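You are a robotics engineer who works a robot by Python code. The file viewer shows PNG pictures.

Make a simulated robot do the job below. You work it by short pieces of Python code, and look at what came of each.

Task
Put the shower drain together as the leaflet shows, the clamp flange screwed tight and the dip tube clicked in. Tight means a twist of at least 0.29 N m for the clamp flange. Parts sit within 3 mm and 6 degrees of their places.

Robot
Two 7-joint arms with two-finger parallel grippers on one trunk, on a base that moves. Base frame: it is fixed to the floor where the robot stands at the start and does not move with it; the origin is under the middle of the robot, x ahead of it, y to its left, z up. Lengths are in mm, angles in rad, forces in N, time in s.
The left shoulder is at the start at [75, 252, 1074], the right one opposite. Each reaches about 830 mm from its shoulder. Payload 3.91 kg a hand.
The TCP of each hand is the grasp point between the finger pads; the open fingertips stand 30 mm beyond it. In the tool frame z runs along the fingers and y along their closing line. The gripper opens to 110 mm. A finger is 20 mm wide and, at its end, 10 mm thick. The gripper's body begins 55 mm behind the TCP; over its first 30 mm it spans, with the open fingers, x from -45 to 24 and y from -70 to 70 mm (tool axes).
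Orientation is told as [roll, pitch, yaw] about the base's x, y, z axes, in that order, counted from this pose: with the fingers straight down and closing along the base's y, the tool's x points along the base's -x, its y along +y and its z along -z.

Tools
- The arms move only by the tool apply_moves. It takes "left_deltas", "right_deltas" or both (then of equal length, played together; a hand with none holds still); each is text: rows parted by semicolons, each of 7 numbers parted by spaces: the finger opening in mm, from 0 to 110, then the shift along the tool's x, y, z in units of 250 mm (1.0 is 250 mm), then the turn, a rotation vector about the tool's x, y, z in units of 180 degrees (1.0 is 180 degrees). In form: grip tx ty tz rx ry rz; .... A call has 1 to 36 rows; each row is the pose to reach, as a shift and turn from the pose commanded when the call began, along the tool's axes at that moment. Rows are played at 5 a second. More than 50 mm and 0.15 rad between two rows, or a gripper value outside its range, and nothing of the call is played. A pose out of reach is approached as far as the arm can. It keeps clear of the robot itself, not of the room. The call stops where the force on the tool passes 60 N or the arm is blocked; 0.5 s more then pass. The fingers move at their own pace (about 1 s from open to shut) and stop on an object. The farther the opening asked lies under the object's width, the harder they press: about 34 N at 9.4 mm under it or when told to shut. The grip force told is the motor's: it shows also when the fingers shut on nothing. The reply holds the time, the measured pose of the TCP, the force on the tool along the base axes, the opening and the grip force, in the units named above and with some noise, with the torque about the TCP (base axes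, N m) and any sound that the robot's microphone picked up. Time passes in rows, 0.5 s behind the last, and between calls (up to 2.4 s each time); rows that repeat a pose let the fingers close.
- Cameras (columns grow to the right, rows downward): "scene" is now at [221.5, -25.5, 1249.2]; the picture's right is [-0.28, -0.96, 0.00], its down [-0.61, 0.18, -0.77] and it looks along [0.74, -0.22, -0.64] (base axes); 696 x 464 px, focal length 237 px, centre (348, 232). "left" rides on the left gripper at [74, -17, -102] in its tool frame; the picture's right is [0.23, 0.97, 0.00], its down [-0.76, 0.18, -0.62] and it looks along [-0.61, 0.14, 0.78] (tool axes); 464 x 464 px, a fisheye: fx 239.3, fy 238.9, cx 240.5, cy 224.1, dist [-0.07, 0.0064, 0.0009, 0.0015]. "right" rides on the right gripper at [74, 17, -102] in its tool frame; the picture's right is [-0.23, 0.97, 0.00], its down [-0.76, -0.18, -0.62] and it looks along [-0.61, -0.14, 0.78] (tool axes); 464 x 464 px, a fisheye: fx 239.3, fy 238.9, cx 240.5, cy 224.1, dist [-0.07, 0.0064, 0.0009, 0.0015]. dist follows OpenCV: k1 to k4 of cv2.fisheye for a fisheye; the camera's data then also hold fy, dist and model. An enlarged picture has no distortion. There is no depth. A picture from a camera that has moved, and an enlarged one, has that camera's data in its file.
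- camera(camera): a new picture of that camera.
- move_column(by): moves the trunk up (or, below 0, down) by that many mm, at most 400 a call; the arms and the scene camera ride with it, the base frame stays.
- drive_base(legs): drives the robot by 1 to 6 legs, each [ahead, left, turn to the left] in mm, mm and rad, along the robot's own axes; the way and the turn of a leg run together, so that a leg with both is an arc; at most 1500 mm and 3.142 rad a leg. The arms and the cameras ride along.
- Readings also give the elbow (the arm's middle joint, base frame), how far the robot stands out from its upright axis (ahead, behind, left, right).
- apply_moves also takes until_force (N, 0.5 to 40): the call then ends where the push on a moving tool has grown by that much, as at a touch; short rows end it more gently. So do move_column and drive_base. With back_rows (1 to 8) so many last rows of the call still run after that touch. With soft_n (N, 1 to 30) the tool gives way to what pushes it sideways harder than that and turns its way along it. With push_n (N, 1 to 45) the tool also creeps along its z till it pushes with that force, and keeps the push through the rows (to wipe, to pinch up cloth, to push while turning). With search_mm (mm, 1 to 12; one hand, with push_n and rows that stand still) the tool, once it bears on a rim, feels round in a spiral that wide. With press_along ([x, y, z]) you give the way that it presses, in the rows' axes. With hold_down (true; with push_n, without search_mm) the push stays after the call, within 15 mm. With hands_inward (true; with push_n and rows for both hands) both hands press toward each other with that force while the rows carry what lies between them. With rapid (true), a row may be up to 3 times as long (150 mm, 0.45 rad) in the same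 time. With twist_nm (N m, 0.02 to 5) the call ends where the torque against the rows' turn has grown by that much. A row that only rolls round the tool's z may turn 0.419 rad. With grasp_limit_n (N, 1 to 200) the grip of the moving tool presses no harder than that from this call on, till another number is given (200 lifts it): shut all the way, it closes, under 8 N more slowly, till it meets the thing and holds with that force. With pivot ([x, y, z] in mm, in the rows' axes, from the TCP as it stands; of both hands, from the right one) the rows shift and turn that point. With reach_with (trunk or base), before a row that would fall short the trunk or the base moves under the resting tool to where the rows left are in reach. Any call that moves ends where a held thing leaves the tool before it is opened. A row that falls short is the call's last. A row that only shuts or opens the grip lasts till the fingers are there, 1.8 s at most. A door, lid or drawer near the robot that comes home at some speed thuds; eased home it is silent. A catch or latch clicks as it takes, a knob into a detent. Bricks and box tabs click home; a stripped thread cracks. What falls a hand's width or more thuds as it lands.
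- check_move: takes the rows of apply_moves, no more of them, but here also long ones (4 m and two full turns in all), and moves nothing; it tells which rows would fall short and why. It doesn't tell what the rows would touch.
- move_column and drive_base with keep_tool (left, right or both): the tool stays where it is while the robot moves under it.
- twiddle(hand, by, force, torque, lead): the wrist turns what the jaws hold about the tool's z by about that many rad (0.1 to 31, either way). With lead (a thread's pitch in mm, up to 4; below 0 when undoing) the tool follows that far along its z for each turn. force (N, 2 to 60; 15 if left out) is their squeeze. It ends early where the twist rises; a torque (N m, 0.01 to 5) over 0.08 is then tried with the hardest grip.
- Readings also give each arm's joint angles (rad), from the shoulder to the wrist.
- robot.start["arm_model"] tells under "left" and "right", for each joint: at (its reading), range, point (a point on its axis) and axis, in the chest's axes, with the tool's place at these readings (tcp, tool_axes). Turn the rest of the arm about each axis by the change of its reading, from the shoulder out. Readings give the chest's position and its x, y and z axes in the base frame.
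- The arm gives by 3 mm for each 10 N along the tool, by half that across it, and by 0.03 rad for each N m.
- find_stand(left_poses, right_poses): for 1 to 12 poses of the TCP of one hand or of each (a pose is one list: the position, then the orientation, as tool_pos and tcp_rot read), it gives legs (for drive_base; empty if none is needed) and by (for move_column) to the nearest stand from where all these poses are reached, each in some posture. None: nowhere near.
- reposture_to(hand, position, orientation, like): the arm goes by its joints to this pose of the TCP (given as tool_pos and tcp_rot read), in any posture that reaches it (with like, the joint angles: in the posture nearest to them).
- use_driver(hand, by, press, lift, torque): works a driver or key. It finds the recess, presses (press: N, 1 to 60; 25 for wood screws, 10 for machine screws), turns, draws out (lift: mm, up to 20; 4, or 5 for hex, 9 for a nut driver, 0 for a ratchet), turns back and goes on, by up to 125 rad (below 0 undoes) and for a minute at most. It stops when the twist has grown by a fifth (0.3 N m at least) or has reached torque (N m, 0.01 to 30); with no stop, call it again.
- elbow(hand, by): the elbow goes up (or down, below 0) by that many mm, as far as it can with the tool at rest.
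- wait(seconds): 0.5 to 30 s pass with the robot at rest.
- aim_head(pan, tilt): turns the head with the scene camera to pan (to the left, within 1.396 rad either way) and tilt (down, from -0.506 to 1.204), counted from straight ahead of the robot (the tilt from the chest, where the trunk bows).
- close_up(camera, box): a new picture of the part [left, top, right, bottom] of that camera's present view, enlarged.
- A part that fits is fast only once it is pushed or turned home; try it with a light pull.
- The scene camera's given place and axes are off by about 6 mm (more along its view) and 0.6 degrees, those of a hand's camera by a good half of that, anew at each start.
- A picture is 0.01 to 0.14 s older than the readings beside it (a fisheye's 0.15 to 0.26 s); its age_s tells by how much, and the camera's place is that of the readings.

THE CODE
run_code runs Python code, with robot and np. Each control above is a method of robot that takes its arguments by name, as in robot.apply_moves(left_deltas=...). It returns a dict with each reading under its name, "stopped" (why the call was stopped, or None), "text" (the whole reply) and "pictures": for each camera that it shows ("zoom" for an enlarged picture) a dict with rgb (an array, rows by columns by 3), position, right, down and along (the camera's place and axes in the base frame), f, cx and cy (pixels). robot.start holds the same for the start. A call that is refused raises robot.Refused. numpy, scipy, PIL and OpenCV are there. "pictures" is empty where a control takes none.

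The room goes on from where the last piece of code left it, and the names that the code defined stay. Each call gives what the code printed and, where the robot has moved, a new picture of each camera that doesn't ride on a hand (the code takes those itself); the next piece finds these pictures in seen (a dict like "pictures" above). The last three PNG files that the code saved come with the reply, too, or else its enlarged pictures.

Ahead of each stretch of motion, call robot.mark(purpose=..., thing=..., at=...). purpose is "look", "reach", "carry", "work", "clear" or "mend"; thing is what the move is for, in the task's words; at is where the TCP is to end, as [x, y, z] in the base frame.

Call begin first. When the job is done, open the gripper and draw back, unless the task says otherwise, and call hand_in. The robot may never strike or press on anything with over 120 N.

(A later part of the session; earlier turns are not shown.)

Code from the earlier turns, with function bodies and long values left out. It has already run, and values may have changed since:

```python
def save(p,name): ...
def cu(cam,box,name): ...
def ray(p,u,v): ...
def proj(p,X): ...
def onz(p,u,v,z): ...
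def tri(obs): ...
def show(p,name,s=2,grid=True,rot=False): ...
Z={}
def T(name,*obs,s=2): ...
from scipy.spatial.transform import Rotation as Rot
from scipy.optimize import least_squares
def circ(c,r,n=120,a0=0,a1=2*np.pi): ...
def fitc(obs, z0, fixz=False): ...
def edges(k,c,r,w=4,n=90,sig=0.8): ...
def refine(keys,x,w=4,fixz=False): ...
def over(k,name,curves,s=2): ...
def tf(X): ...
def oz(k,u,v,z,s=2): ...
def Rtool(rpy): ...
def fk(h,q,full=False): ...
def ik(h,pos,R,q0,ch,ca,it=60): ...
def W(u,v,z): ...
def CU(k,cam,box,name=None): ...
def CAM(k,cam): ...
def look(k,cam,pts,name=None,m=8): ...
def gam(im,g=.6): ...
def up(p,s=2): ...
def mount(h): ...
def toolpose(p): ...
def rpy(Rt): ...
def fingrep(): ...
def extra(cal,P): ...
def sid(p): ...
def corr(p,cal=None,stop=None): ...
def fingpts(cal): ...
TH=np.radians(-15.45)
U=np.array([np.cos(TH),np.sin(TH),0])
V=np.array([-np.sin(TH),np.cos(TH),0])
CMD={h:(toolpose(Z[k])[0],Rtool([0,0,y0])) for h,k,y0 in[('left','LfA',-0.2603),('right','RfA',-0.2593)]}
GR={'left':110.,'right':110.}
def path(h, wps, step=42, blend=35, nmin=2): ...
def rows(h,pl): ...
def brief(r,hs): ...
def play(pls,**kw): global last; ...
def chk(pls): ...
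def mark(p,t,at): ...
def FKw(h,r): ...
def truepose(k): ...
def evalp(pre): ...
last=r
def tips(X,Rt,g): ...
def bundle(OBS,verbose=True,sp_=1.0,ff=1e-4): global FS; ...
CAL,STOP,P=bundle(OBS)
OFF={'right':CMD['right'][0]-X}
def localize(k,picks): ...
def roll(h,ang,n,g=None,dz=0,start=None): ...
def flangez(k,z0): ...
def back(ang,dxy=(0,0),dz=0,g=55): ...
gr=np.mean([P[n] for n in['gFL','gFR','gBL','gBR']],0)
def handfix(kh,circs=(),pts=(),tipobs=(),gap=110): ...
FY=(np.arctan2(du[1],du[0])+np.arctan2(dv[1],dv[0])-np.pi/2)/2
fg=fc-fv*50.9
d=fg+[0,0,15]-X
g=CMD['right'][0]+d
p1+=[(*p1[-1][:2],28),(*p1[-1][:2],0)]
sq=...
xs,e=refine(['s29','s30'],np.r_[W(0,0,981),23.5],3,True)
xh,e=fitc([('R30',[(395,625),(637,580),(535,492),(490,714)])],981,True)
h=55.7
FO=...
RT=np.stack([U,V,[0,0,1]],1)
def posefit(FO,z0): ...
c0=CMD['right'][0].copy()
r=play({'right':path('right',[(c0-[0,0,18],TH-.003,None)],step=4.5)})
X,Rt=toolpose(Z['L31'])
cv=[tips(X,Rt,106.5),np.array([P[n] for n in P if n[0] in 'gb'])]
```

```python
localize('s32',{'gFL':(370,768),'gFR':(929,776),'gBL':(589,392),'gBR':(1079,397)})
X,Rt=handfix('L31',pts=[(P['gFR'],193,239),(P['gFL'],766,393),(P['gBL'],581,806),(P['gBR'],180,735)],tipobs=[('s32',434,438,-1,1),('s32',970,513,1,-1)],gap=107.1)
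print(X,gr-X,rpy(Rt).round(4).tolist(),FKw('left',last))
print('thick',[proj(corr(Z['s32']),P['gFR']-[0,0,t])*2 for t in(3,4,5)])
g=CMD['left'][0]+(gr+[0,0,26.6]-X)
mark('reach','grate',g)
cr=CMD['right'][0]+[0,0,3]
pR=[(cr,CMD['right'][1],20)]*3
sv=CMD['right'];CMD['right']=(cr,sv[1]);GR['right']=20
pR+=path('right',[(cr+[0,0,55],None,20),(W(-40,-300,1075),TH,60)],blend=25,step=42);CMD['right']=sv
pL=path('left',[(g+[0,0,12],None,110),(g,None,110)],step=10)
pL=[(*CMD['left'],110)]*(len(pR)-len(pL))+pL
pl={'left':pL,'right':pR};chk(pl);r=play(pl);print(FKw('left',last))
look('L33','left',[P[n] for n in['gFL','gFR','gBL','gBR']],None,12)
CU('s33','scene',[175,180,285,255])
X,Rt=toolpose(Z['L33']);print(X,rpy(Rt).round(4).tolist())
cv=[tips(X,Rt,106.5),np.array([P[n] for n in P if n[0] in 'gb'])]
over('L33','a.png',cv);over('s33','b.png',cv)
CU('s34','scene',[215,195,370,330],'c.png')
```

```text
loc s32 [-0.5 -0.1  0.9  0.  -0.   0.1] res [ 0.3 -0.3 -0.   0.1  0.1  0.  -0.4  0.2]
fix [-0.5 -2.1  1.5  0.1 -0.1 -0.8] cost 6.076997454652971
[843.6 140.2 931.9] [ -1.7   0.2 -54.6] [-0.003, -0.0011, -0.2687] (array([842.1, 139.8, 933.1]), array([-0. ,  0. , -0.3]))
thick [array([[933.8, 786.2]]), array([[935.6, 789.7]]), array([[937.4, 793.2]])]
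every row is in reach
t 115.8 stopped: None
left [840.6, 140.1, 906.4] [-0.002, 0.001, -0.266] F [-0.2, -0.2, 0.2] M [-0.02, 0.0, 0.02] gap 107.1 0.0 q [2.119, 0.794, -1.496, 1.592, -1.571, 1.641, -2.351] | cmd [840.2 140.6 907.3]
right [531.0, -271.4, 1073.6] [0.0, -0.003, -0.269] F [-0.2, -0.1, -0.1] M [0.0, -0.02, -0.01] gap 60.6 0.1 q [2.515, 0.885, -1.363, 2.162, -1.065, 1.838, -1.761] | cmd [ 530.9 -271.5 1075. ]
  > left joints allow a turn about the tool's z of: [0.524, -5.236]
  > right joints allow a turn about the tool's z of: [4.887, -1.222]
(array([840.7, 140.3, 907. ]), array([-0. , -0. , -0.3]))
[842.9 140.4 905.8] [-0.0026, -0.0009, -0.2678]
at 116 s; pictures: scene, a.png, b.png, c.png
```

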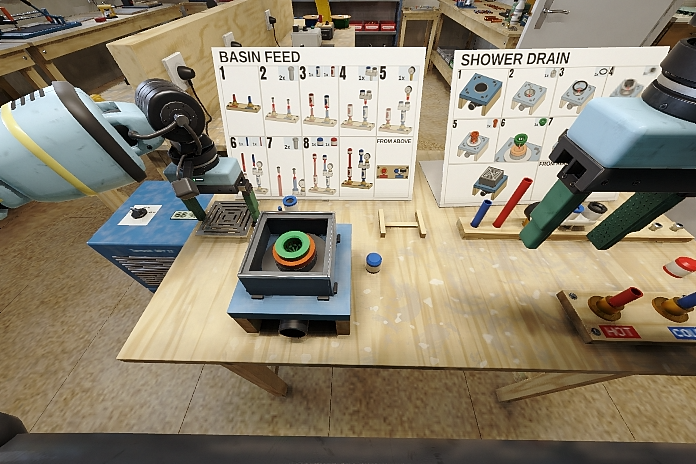

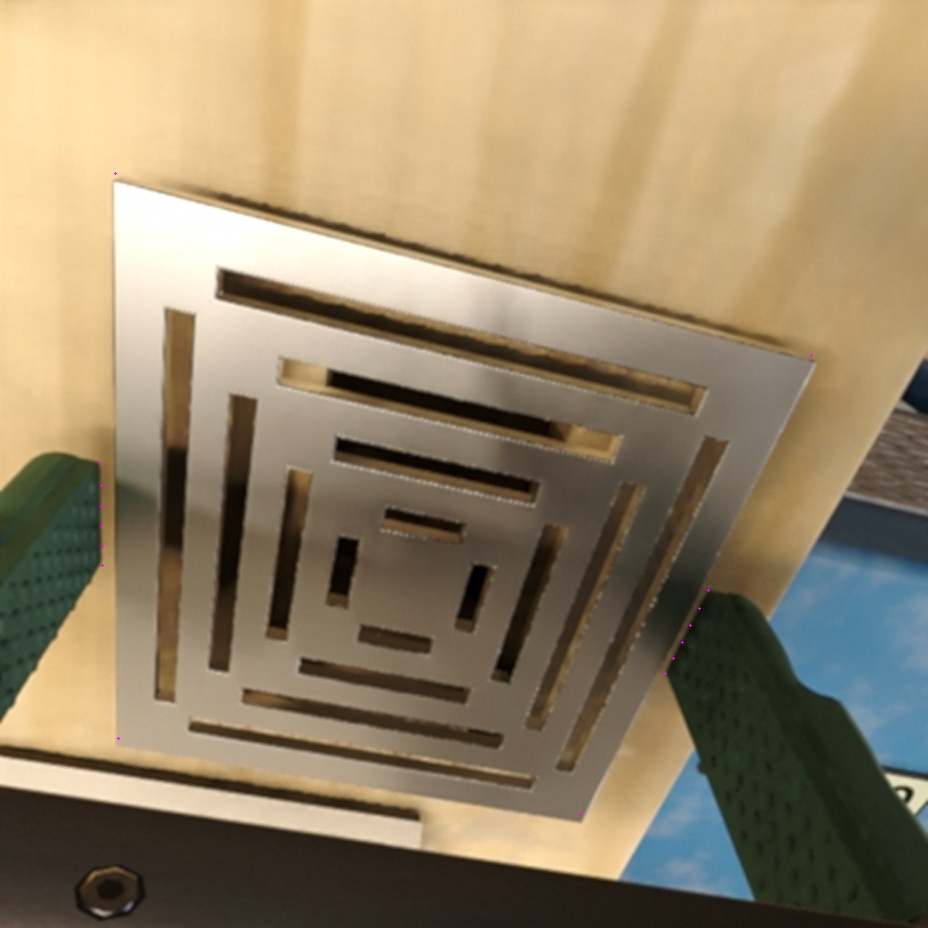

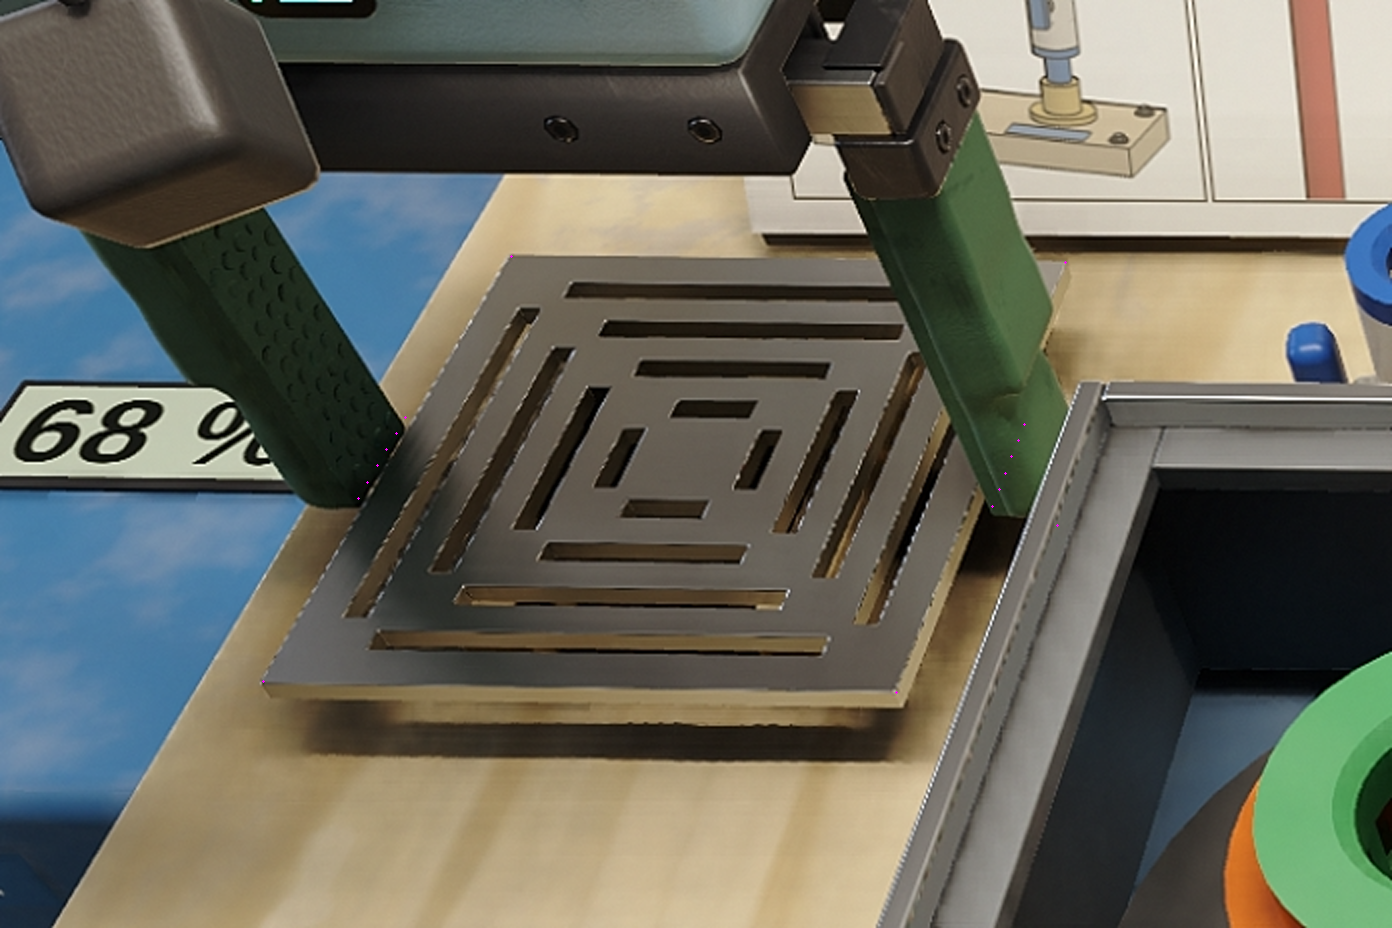

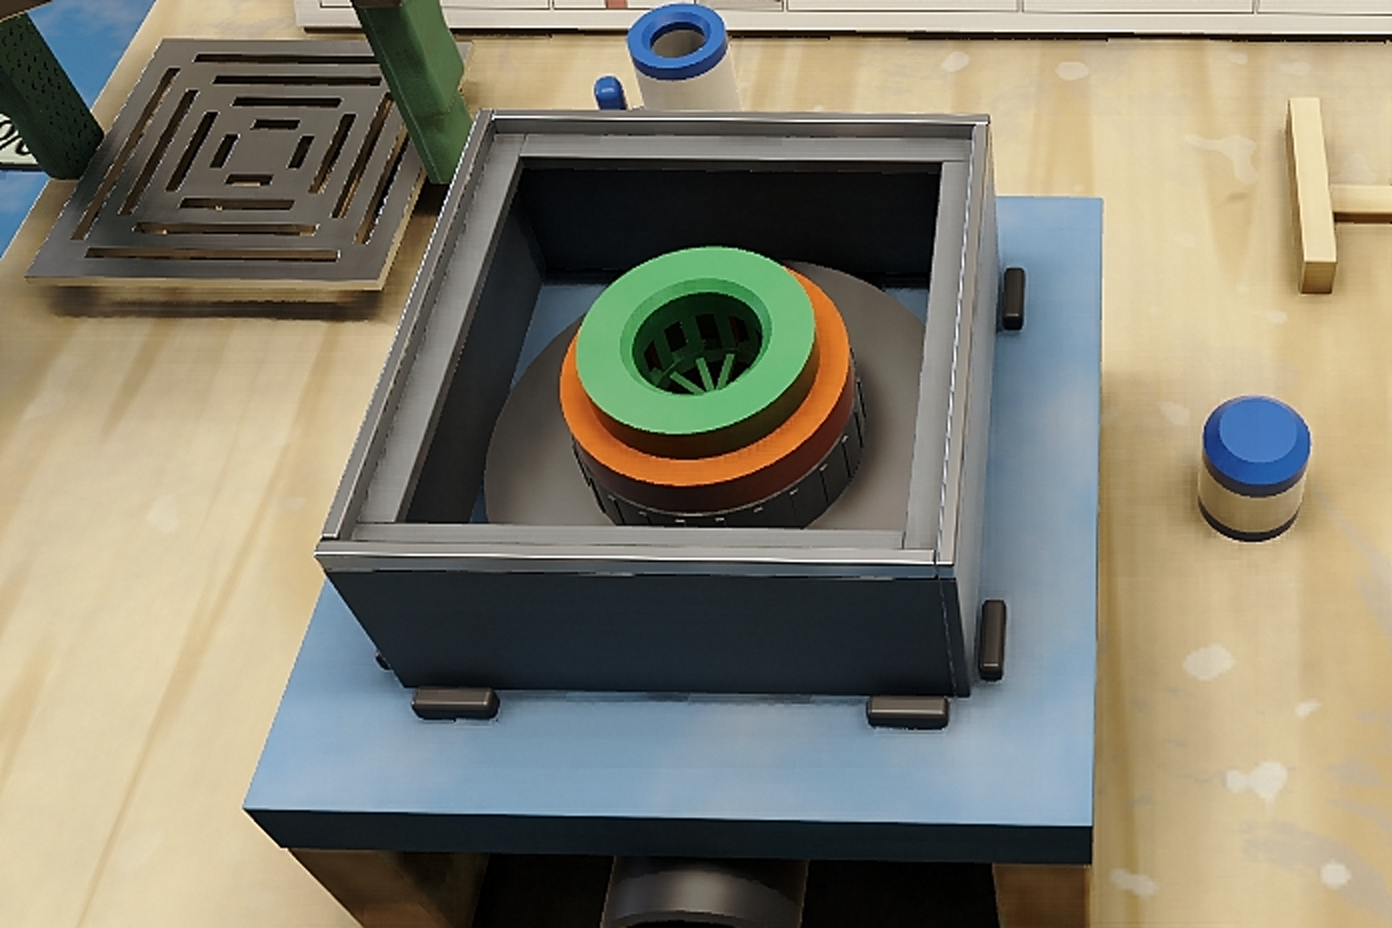

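```python
localize('s34',{'bFL':(243,808),'bFR':(1093,826),'bBR':(1103,198),'gFL':(24,278),'gFR':(380,283),'gBL':(162,40)})
X,Rt=handfix('L33',pts=[(P['gFR'],114,180),(P['gFL'],816,363),(P['gBL'],582,823),(P['gBR'],118,746)],tipobs=[('s33',996,517,1,-1)],gap=107.1)
print(X,gr-X)
FO=[('s34',314,555,[-h,h,50]),('s34',955,567,[-h,-h,50]),('s34',403,686,[-h,h,0]),('s34',971,697,[-h,-h,0]),('s34',479,109,[h,h,50]),('s34',990,115,[h,-h,50]),('s34',545,268,[52.7,52.7,0])]
xf=posefit(FO,938)
```

```text
loc s34 [-0.5  0.2  0.3  0.5  0.7  1. ] res [ 0.1  0.3  0.1  0.2 -0.3 -0.   0.7 -0.5 -1.2 -0.4  0.5  0.2]
fix [-0.3 -1.6  1.   0.2 -0.   0. ] cost 1.3724224726522467
[842.2 140.2 904. ] [ -0.3   0.2 -26.7]
pose [  0.2   0.5 939.4   5.4   1.2   4. ] res [-0.1  0.3  0.4 -0.3  0.   0.5 -0.8 -0.1  0.2 -0.4 -0.1  0.2  0.4 -0.1]
at 116 s; pictures: none, as the robot has not moved
```

```python
OFF['left']=CMD['left'][0]-X;print(OFF['left'])
g=CMD['left'][0].copy()
r=play({'left':[(*CMD['left'],95)]})
if 98.5<r['left_finger_gap']<104 and not r['stopped']:
    mark('carry','grate',W(0,0,1019))
    o=np.array([0.3,-0.8,1.5])
    pl={'left':path('left',[(np.r_[g[:2],1042],None,None),(W(0,.4,1042)+o,None,None),(W(0,.4,1028)+o,None,None)],blend=40,step=32)}
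    chk(pl);r=play(pl);print(FKw('left',r))
    look('L35','left',sq(W(0,0,989),57),None,8)
    CU('s35','scene',[210,185,370,330])
    X,Rt=toolpose(Z['L35']);print(tf(X))
    for k in['L35','s35']: Z[k]['rgb']=gam(Z[k]['rgb'],.7)
    show(Z['L35'],'a.png');show(Z['s35'],'b.png')
```

```text
[-2.   0.4  3.3]
t 116.6 stopped: None
left [840.5, 140.1, 906.5] [-0.002, 0.001, -0.266] F [0.0, 0.2, -0.8] M [0.01, -0.02, 0.03] gap 102.8 27.5 q [2.119, 0.794, -1.496, 1.592, -1.571, 1.642, -2.351] | cmd [840.2 140.6 907.3]
  > left_mean force: [-0.08, -0.34, 0.03]
  > right_mean force: [0.15, 0.15, -0.03]
  > left joints allow a turn about the tool's z of: [0.524, -5.236]
every row is in reach
t 120.0 stopped: None
left [649.3, 6.3, 1028.8] [-0.002, 0.001, -0.266] F [0.5, -0.3, -2.4] M [0.05, -0.03, 0.01] gap 102.8 27.3 q [2.47, 0.524, -1.506, 1.974, -1.199, 1.663, -1.67] | cmd [ 649.8    6.6 1029.5]
  > left joints allow a turn about the tool's z of: [1.396, -4.887]
(array([ 650. ,    6.2, 1029.3]), array([-0. , -0. , -0.3]))
[   2.7    0.8 1027.5]
at 120 s; pictures: scene, a.png, b.png
```

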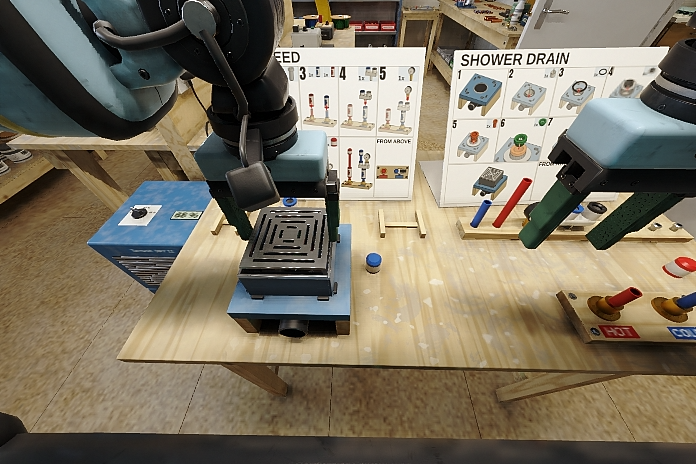

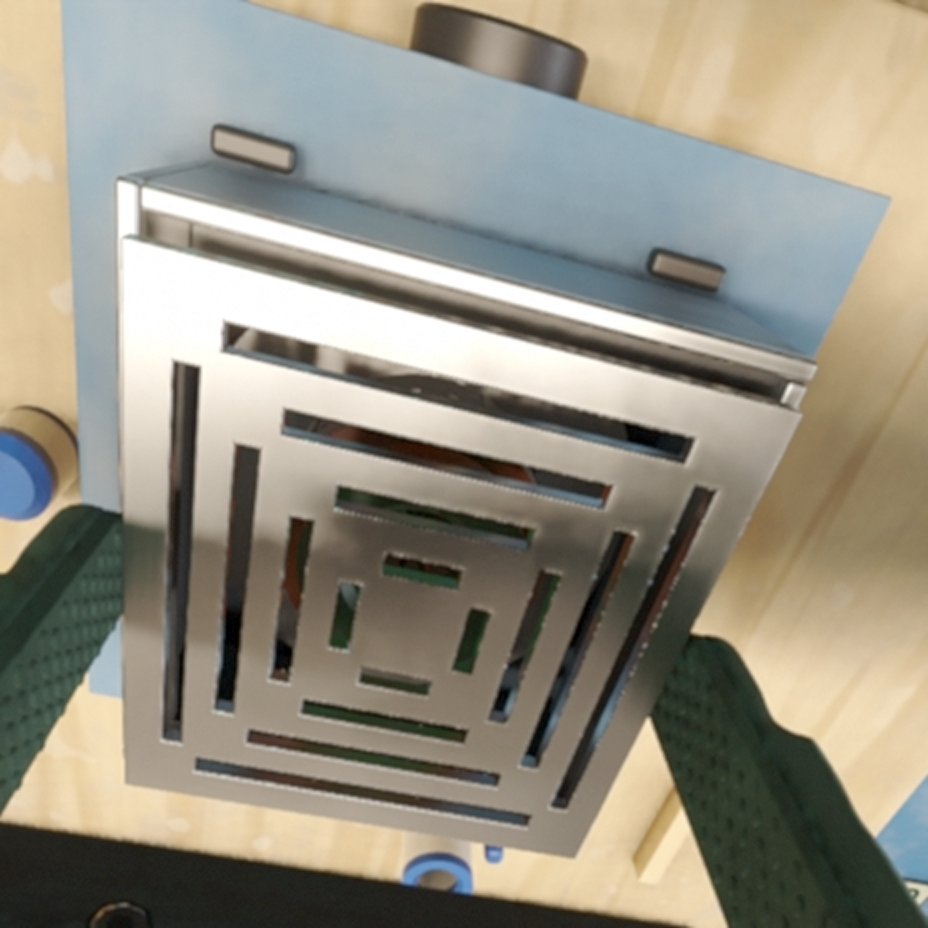

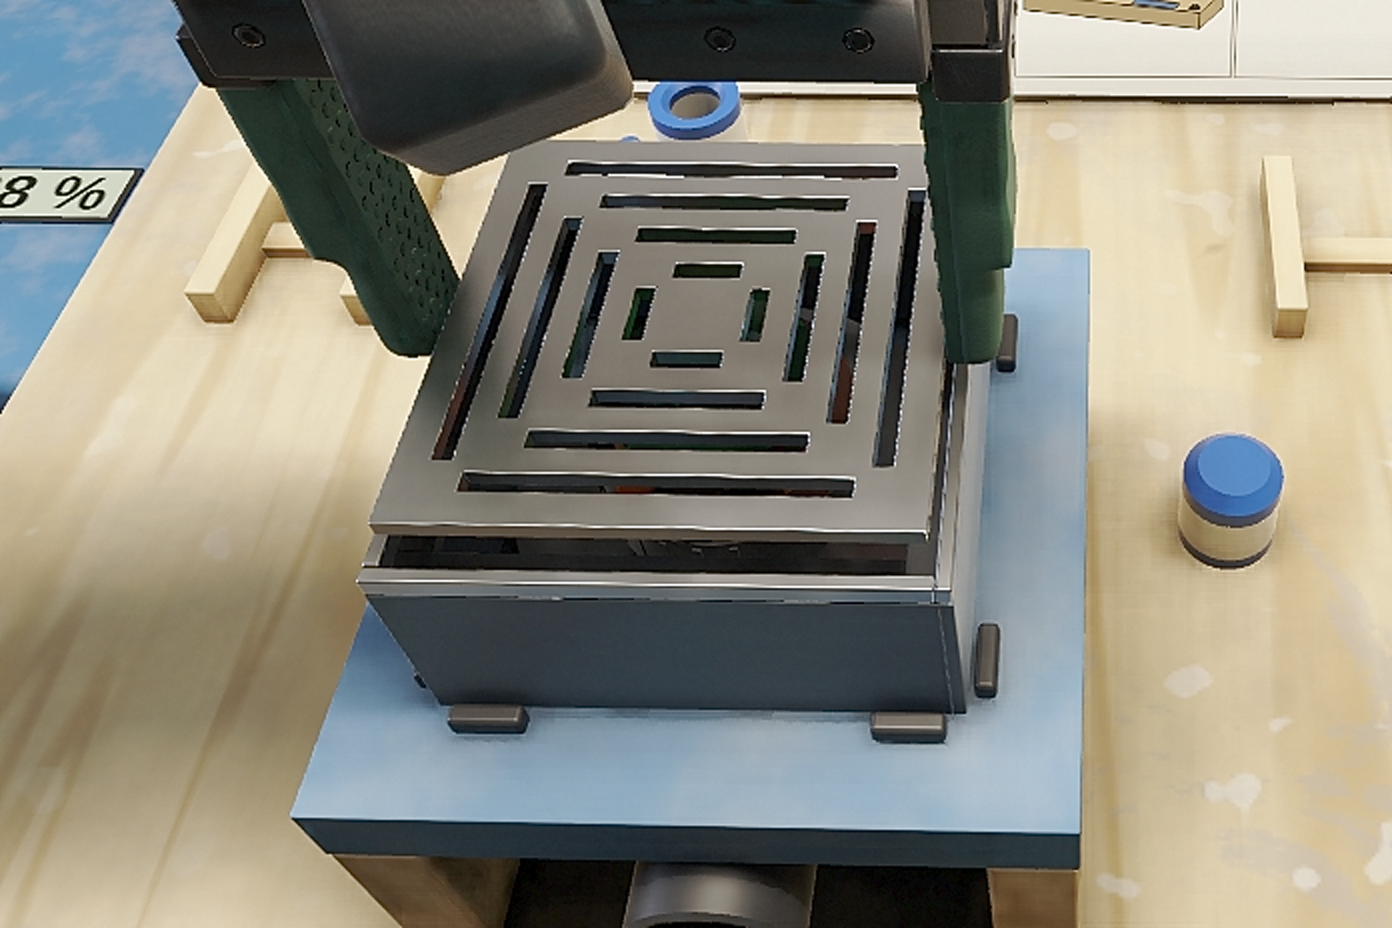

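```python
def fp(m): return W(*xf[:3])+RT@Rot.from_rotvec(xf[3:]/1000).apply(m)
localize('s35',{'bFL':(290,817),'bFR':(1081,834),'bBR':(1089,250)})
print(proj(corr(Z['s35']),[fp([-h,h,50]),fp([-h,-h,50])])*2+.5)
X,Rt=handfix('L35',pts=[(P['bFL'],890,198),(P['bBR'],89,693),(fp([-h,-h,50]),117,179),(fp([-h,h,50]),819,366)],tipobs=[('s35',947,363,1,-1)],gap=102.8);print(tf(X))
gh=51.5
GO=[('L35',123,237,[-gh,-gh,0]),('L35',803,414,[-gh,gh,0]),('L35',574,858,[gh,gh,0]),('L35',125,784,[gh,-gh,0]),('s35',368,521,[-gh,gh,0]),('s35',928,532,[-gh,-gh,0]),('s35',697,313,[0,0,0])]
xg=posefit(GO,1001)
for nm,a,b in[('frame FL',(357,580),(819,366)),('frame FR',(951,591),(117,179)),('grate FL',(368,521),(803,414)),('grate FR',(928,532),(123,237))]:
    Xp,e=tri([(corr(Z['s35']),a[0]/2-.25,a[1]/2-.25),(corr(Z['L35']),b[0]/2-.25,b[1]/2-.25)]);print(nm,tf(Xp),e)
look('R35','right',sq(W(0,0,995),60),None,3)
over('R35','a.png',[sq(W(*xg[:3]),gh),sq(W(xf[0],xf[1],xf[2]+50),h)])
```

```text
loc s35 [-0.3  0.   0.3  0.2  0.3  0.3] res [ 0.2  0.  -0.4  0.1  0.3 -0.2]
[[356.  582.2]
 [952.4 592.5]]
fix [-0.5 -0.8 -1.3 -0.7  0.1 -0.4] cost 7.357977960217515
[   1.5   -0.  1028. ]
pose [   1.7   -0.1 1000.8   -3.1    9.    -3.9] res [-0.9  0.3 -0.1  0.5  0.3  0.3 -0.   0.1 -0.6  0.5 -0.7  0.4  0.6  0.7]
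frame FL [-55.2  55.8 989.9] [0.2, 0.2]
frame FR [-55.2 -55.5 989.6] [0.0, 0.0]
grate FL [ -49.9   51.  1002. ] [0.1, 0.1]
grate FR [ -49.9  -51.4 1001.2] [0.3, 0.3]
at 120 s; pictures: a.png
```

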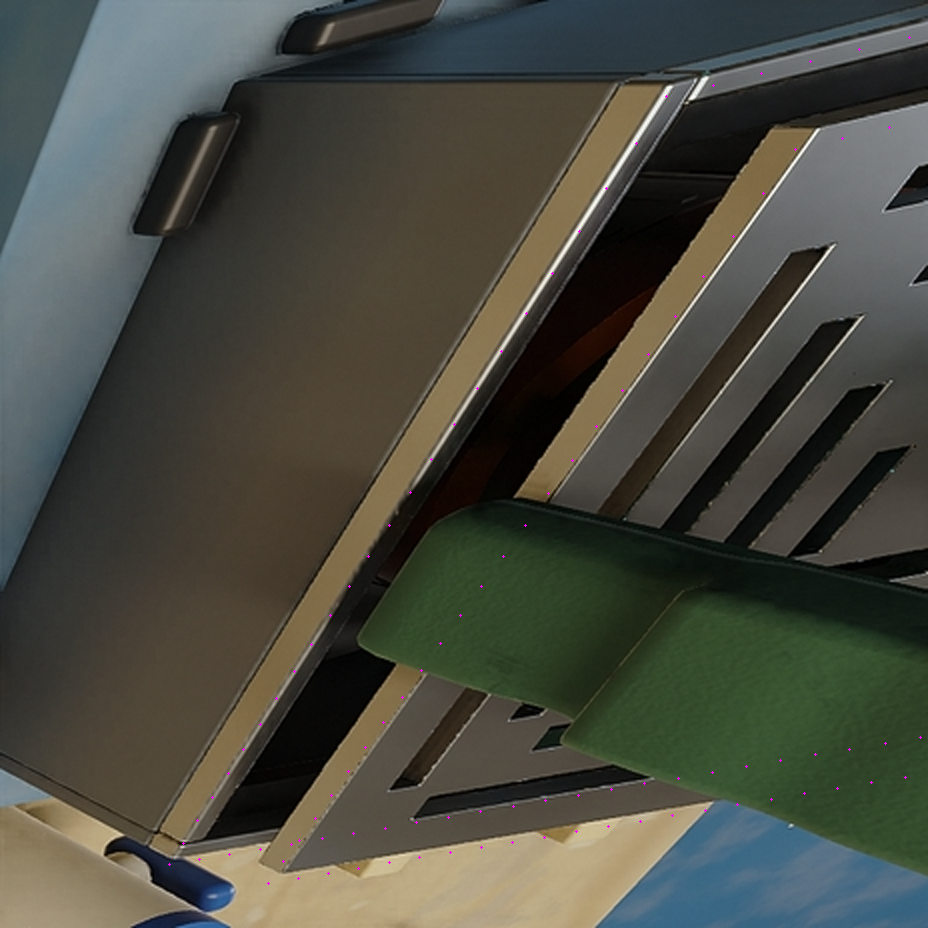

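```python
c0=CMD['left'][0].copy();t1=c0-U*1.3+V*.4
mark('carry','grate',t1-[0,0,9])
r=play({'left':path('left',[(t1-[0,0,3],TH+.003,None),(t1-[0,0,9],None,None)],step=4)});print(FKw('left',r))
look('L36','left',sq(W(0,0,989),57),None,8)
CU('s36','scene',[225,190,355,295])
look('R36','right',sq(W(0,0,995),60),None,3)
for k in['L36','s36']: Z[k]['rgb']=gam(Z[k]['rgb'],.7)
show(Z['L36'],'a.png');show(Z['s36'],'b.png');show(Z['R36'],'c.png')
```

```text
t 121.1 stopped: None
left [650.0, 5.9, 1020.9] [0.0, 0.001, -0.266] F [-1.3, -0.2, 0.3] M [0.14, -0.02, 0.02] gap 102.8 26.3 q [2.456, 0.525, -1.513, 1.986, -1.215, 1.655, -1.663] | cmd [ 648.6    7.3 1020.5]
  > left joints allow a turn about the tool's z of: [1.396, -4.887]
(array([ 649.6,    6.4, 1021.2]), array([-0. , -0. , -0.3]))
at 121 s; pictures: scene, a.png, b.png, c.png
```

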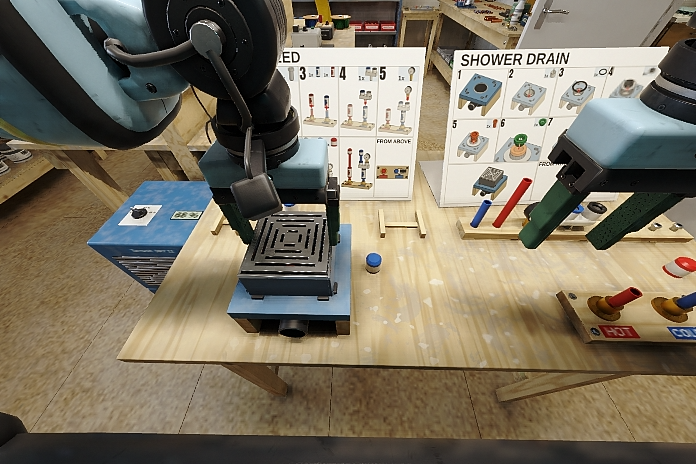

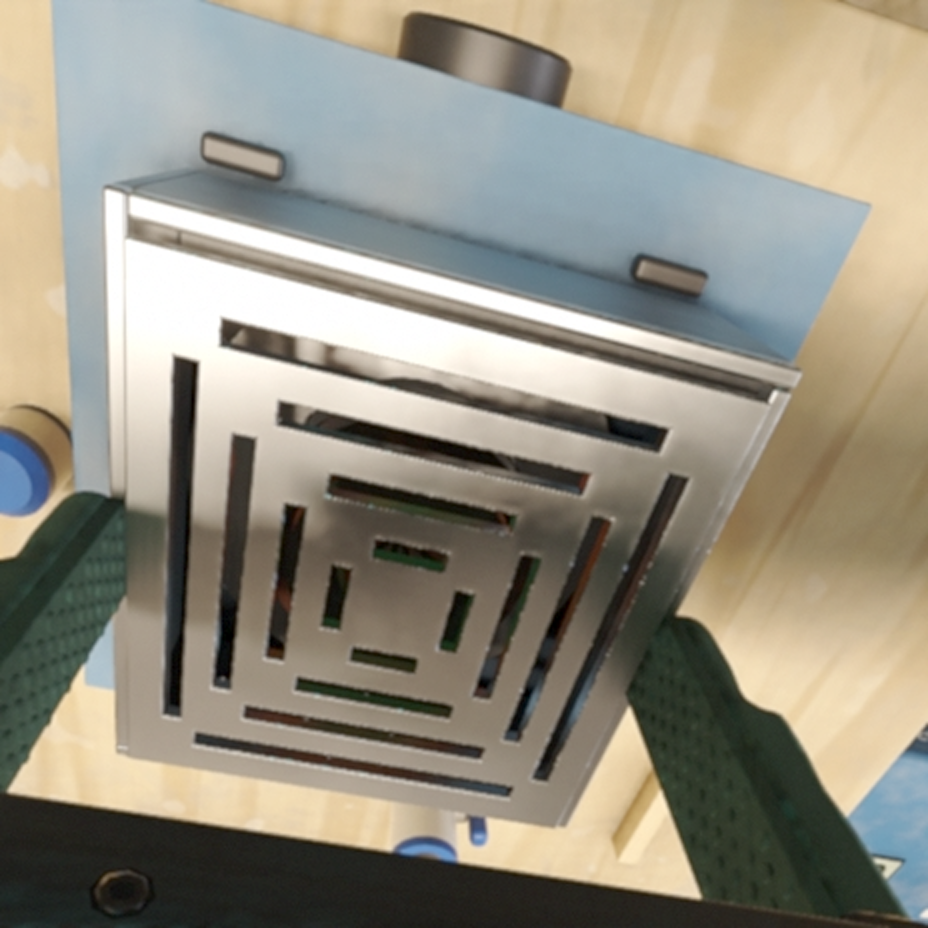

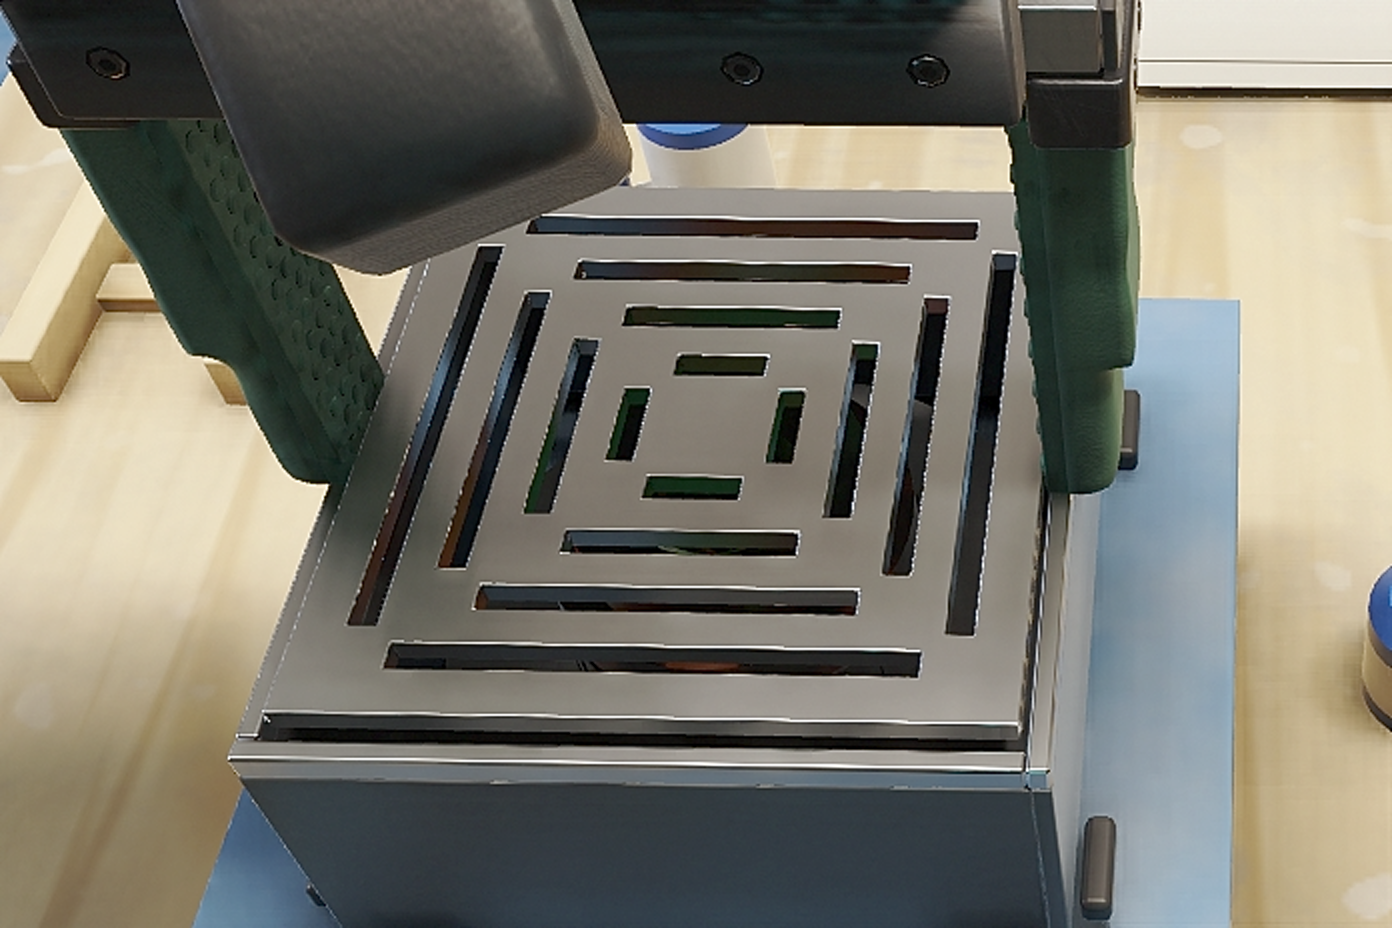

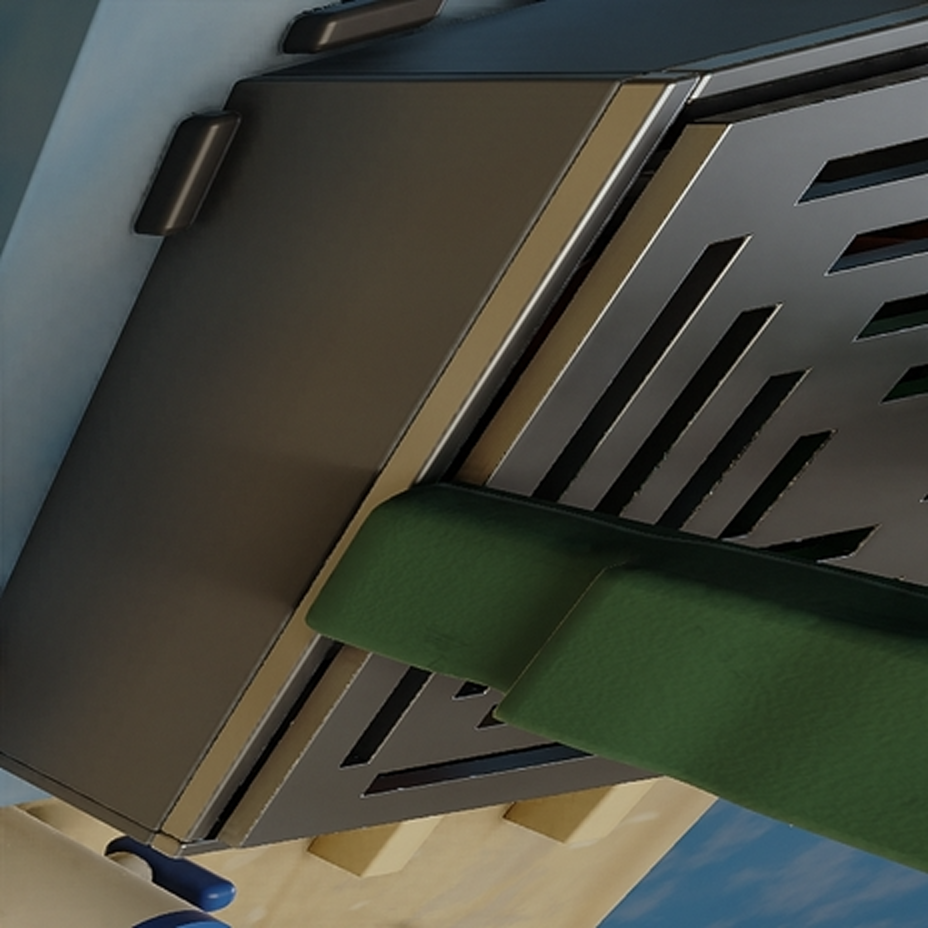

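```python
for n,m in{'FtFR':[-h,-h,50],'FtFL':[-h,h,50],'FtBR':[h,-h,50],'FbFR':[-h,-h,0]}.items(): P[n]=fp(m)
localize('s36',{'FtFR':(1049,772),'FtFL':(229,759),'bBR':(1240,300)})
localize('L36',{'FtFR':(104,187),'FtFL':(803,371),'FtBR':(117,753),'bFL':(871,204),'bBR':(85,685)})
localize('R36',{'FtFR':(674,77),'FtBR':(178,855),'FbFR':(233,81)})
GO=[('L36',126,238,[-gh,-gh,0]),('L36',773,405,[-gh,gh,0]),('L36',556,827,[gh,gh,0]),('L36',128,756,[gh,-gh,0]),('s36',263,713,[-gh,gh,0]),('s36',1019,725,[-gh,-gh,0]),('R36',729,125,[-gh,-gh,0]),('R36',244,846,[gh,-gh,0])]
xg=posefit(GO,993);print(xf)
for z in(993,994): print([tf(oz('R36',u,v,z)) for u,v in[(729,125),(244,846)]])
print([tf(oz('R36',u,v,989.4)) for u,v in[(674,77),(178,855),(690,101),(203,838)]])
```

```text
loc s36 [-0.  -0.  -0.5 -0.1 -0.5  0.4] res [ 0.4  0.3 -0.2 -0.3 -0.3  0. ]
loc L36 [ 0.8 -0.6 -1.  -1.1 -0.1  1. ] res [-0.6 -0.7  0.2 -0.9  0.1  0.1 -0.1  1.8  0.9  0.1]
loc R36 [ 0.9  1.   2.1  4.  -0.2  3.9] res [-1.7  0.4 -1.3  0.9  3.4 -1.3]
pose [  1.3   0.2 993.2  -4.4  -2.6   1. ] res [-0.  -0.3 -0.8 -1.2  0.6  0.4  0.7  1.3 -0.2 -0.2 -0.6 -0.8 -0.1 -2.9
 -2.3  1.8]
[  0.2   0.5 939.4   5.4   1.2   4. ]
[array([-49.4, -50.4, 993. ]), array([ 52.7, -50.1, 993. ])]
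[array([-49.8, -51.8, 994. ]), array([ 51.7, -51.4, 994. ])]
[array([-55.3, -55.7, 989.4]), array([ 55.5, -55.5, 989.4]), array([-52.1, -52. , 989.4]), array([ 52.5, -53.1, 989.4])]
at 121 s; pictures: none, as the robot has not moved
```

```python
c0=CMD['left'][0].copy()
r=play({'left':[(c0-U*1.1+[0,0,.4],CMD['left'][1],95)]});print(FKw('left',r))
look('R37','right',sq(W(0,0,995),60),'a.png',3)
CU('s37','scene',[225,190,355,295]);Z['s37']['rgb']=gam(Z['s37']['rgb'],.7);show(Z['s37'],'b.png')
```

```text
t 121.5 stopped: None
left [650.0, 6.3, 1020.9] [-0.002, 0.0, -0.271] F [1.4, -0.1, 0.5] M [0.0, 0.02, 0.03] gap 102.8 27.1 q [2.456, 0.524, -1.513, 1.988, -1.215, 1.655, -1.663] | cmd [ 647.6    7.6 1020.9]
  > left joints allow a turn about the tool's z of: [1.396, -4.887]
(array([ 648.8,    6.3, 1020.9]), array([-0. , -0. , -0.3]))
at 122 s; pictures: scene, a.png, b.png
```

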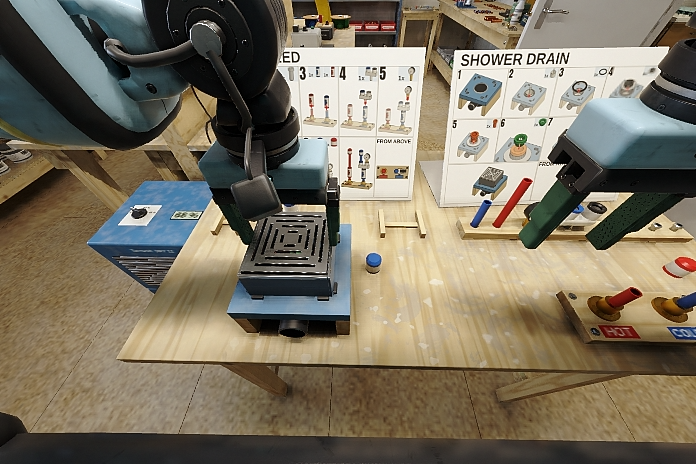

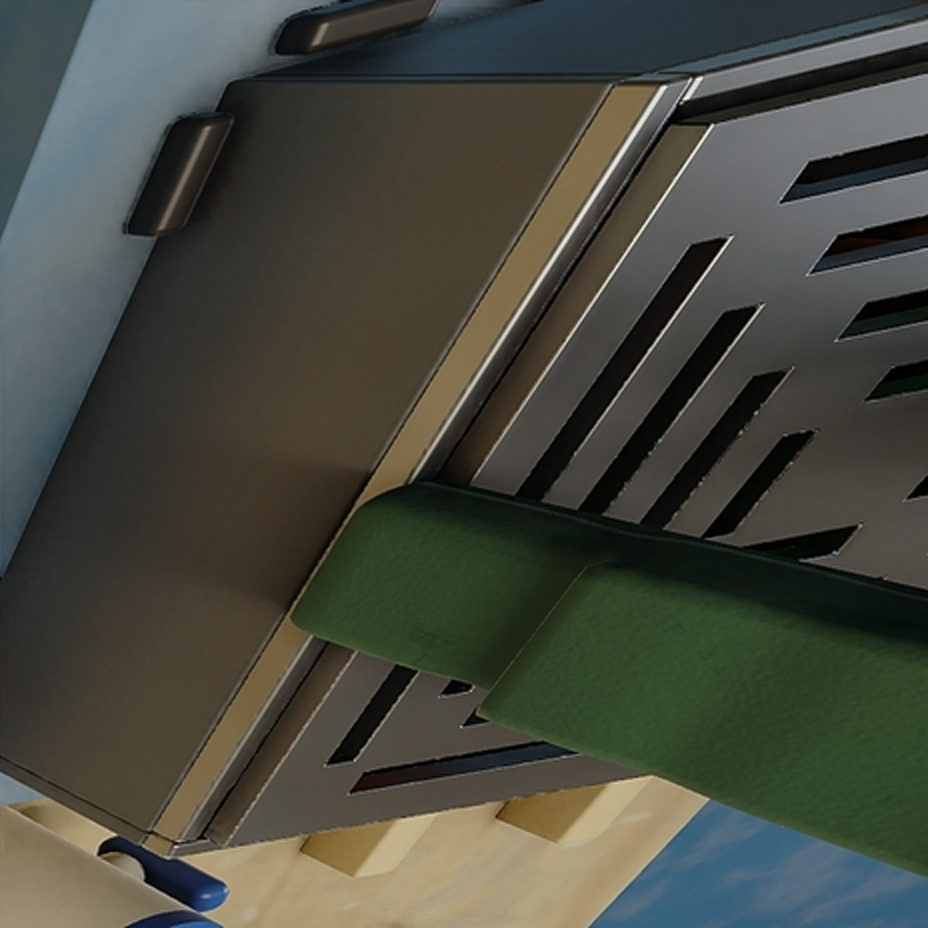

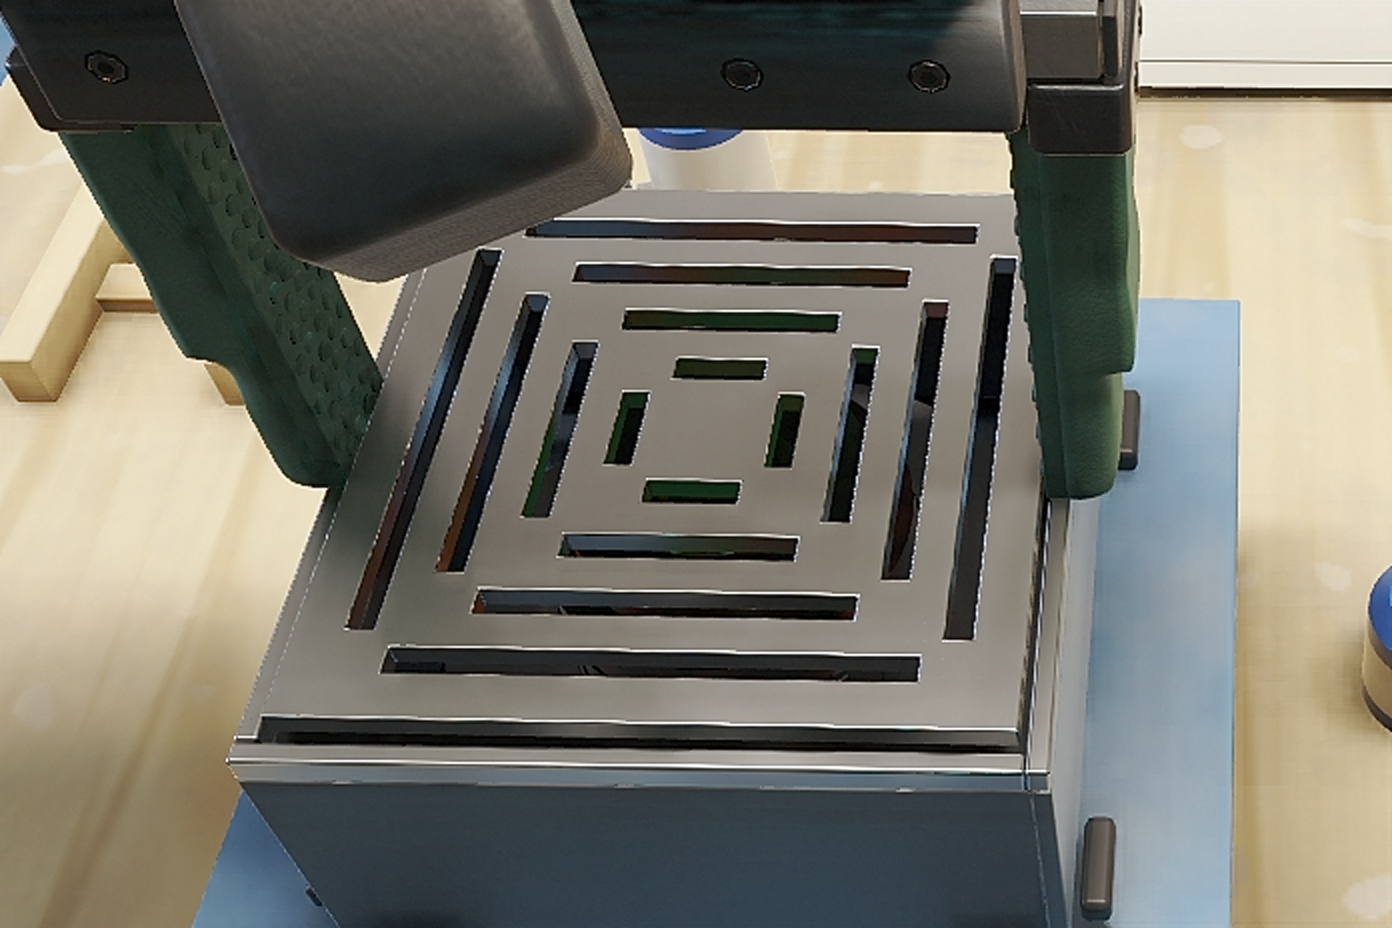

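```python
mark('clear','grate',CMD['left'][0])
r=play({'left':[(*CMD['left'],110)]})
look('R38','right',sq(W(0,0,995),60),'a.png',3)
CU('s38','scene',[225,190,355,295]);Z['s38']['rgb']=gam(Z['s38']['rgb'],.7);show(Z['s38'],'b.png')
look('L38','left',sq(W(0,0,989),57),'c.png',8)
```

```text
t 122.1 stopped: None
left [648.8, 7.0, 1020.9] [-0.002, -0.002, -0.269] F [1.8, 0.3, 2.7] M [0.04, -0.01, -0.01] gap 109.6 0.1 q [2.456, 0.524, -1.513, 1.991, -1.215, 1.655, -1.66] | cmd [ 647.6    7.6 1020.9]
  > left_mean force: [1.18, -0.79, 1.99]
  > right_mean force: [-0.05, 0.2, 0.07]
  > left joints allow a turn about the tool's z of: [1.396, -4.887]
at 122 s; pictures: scene, a.png, b.png, c.png
```

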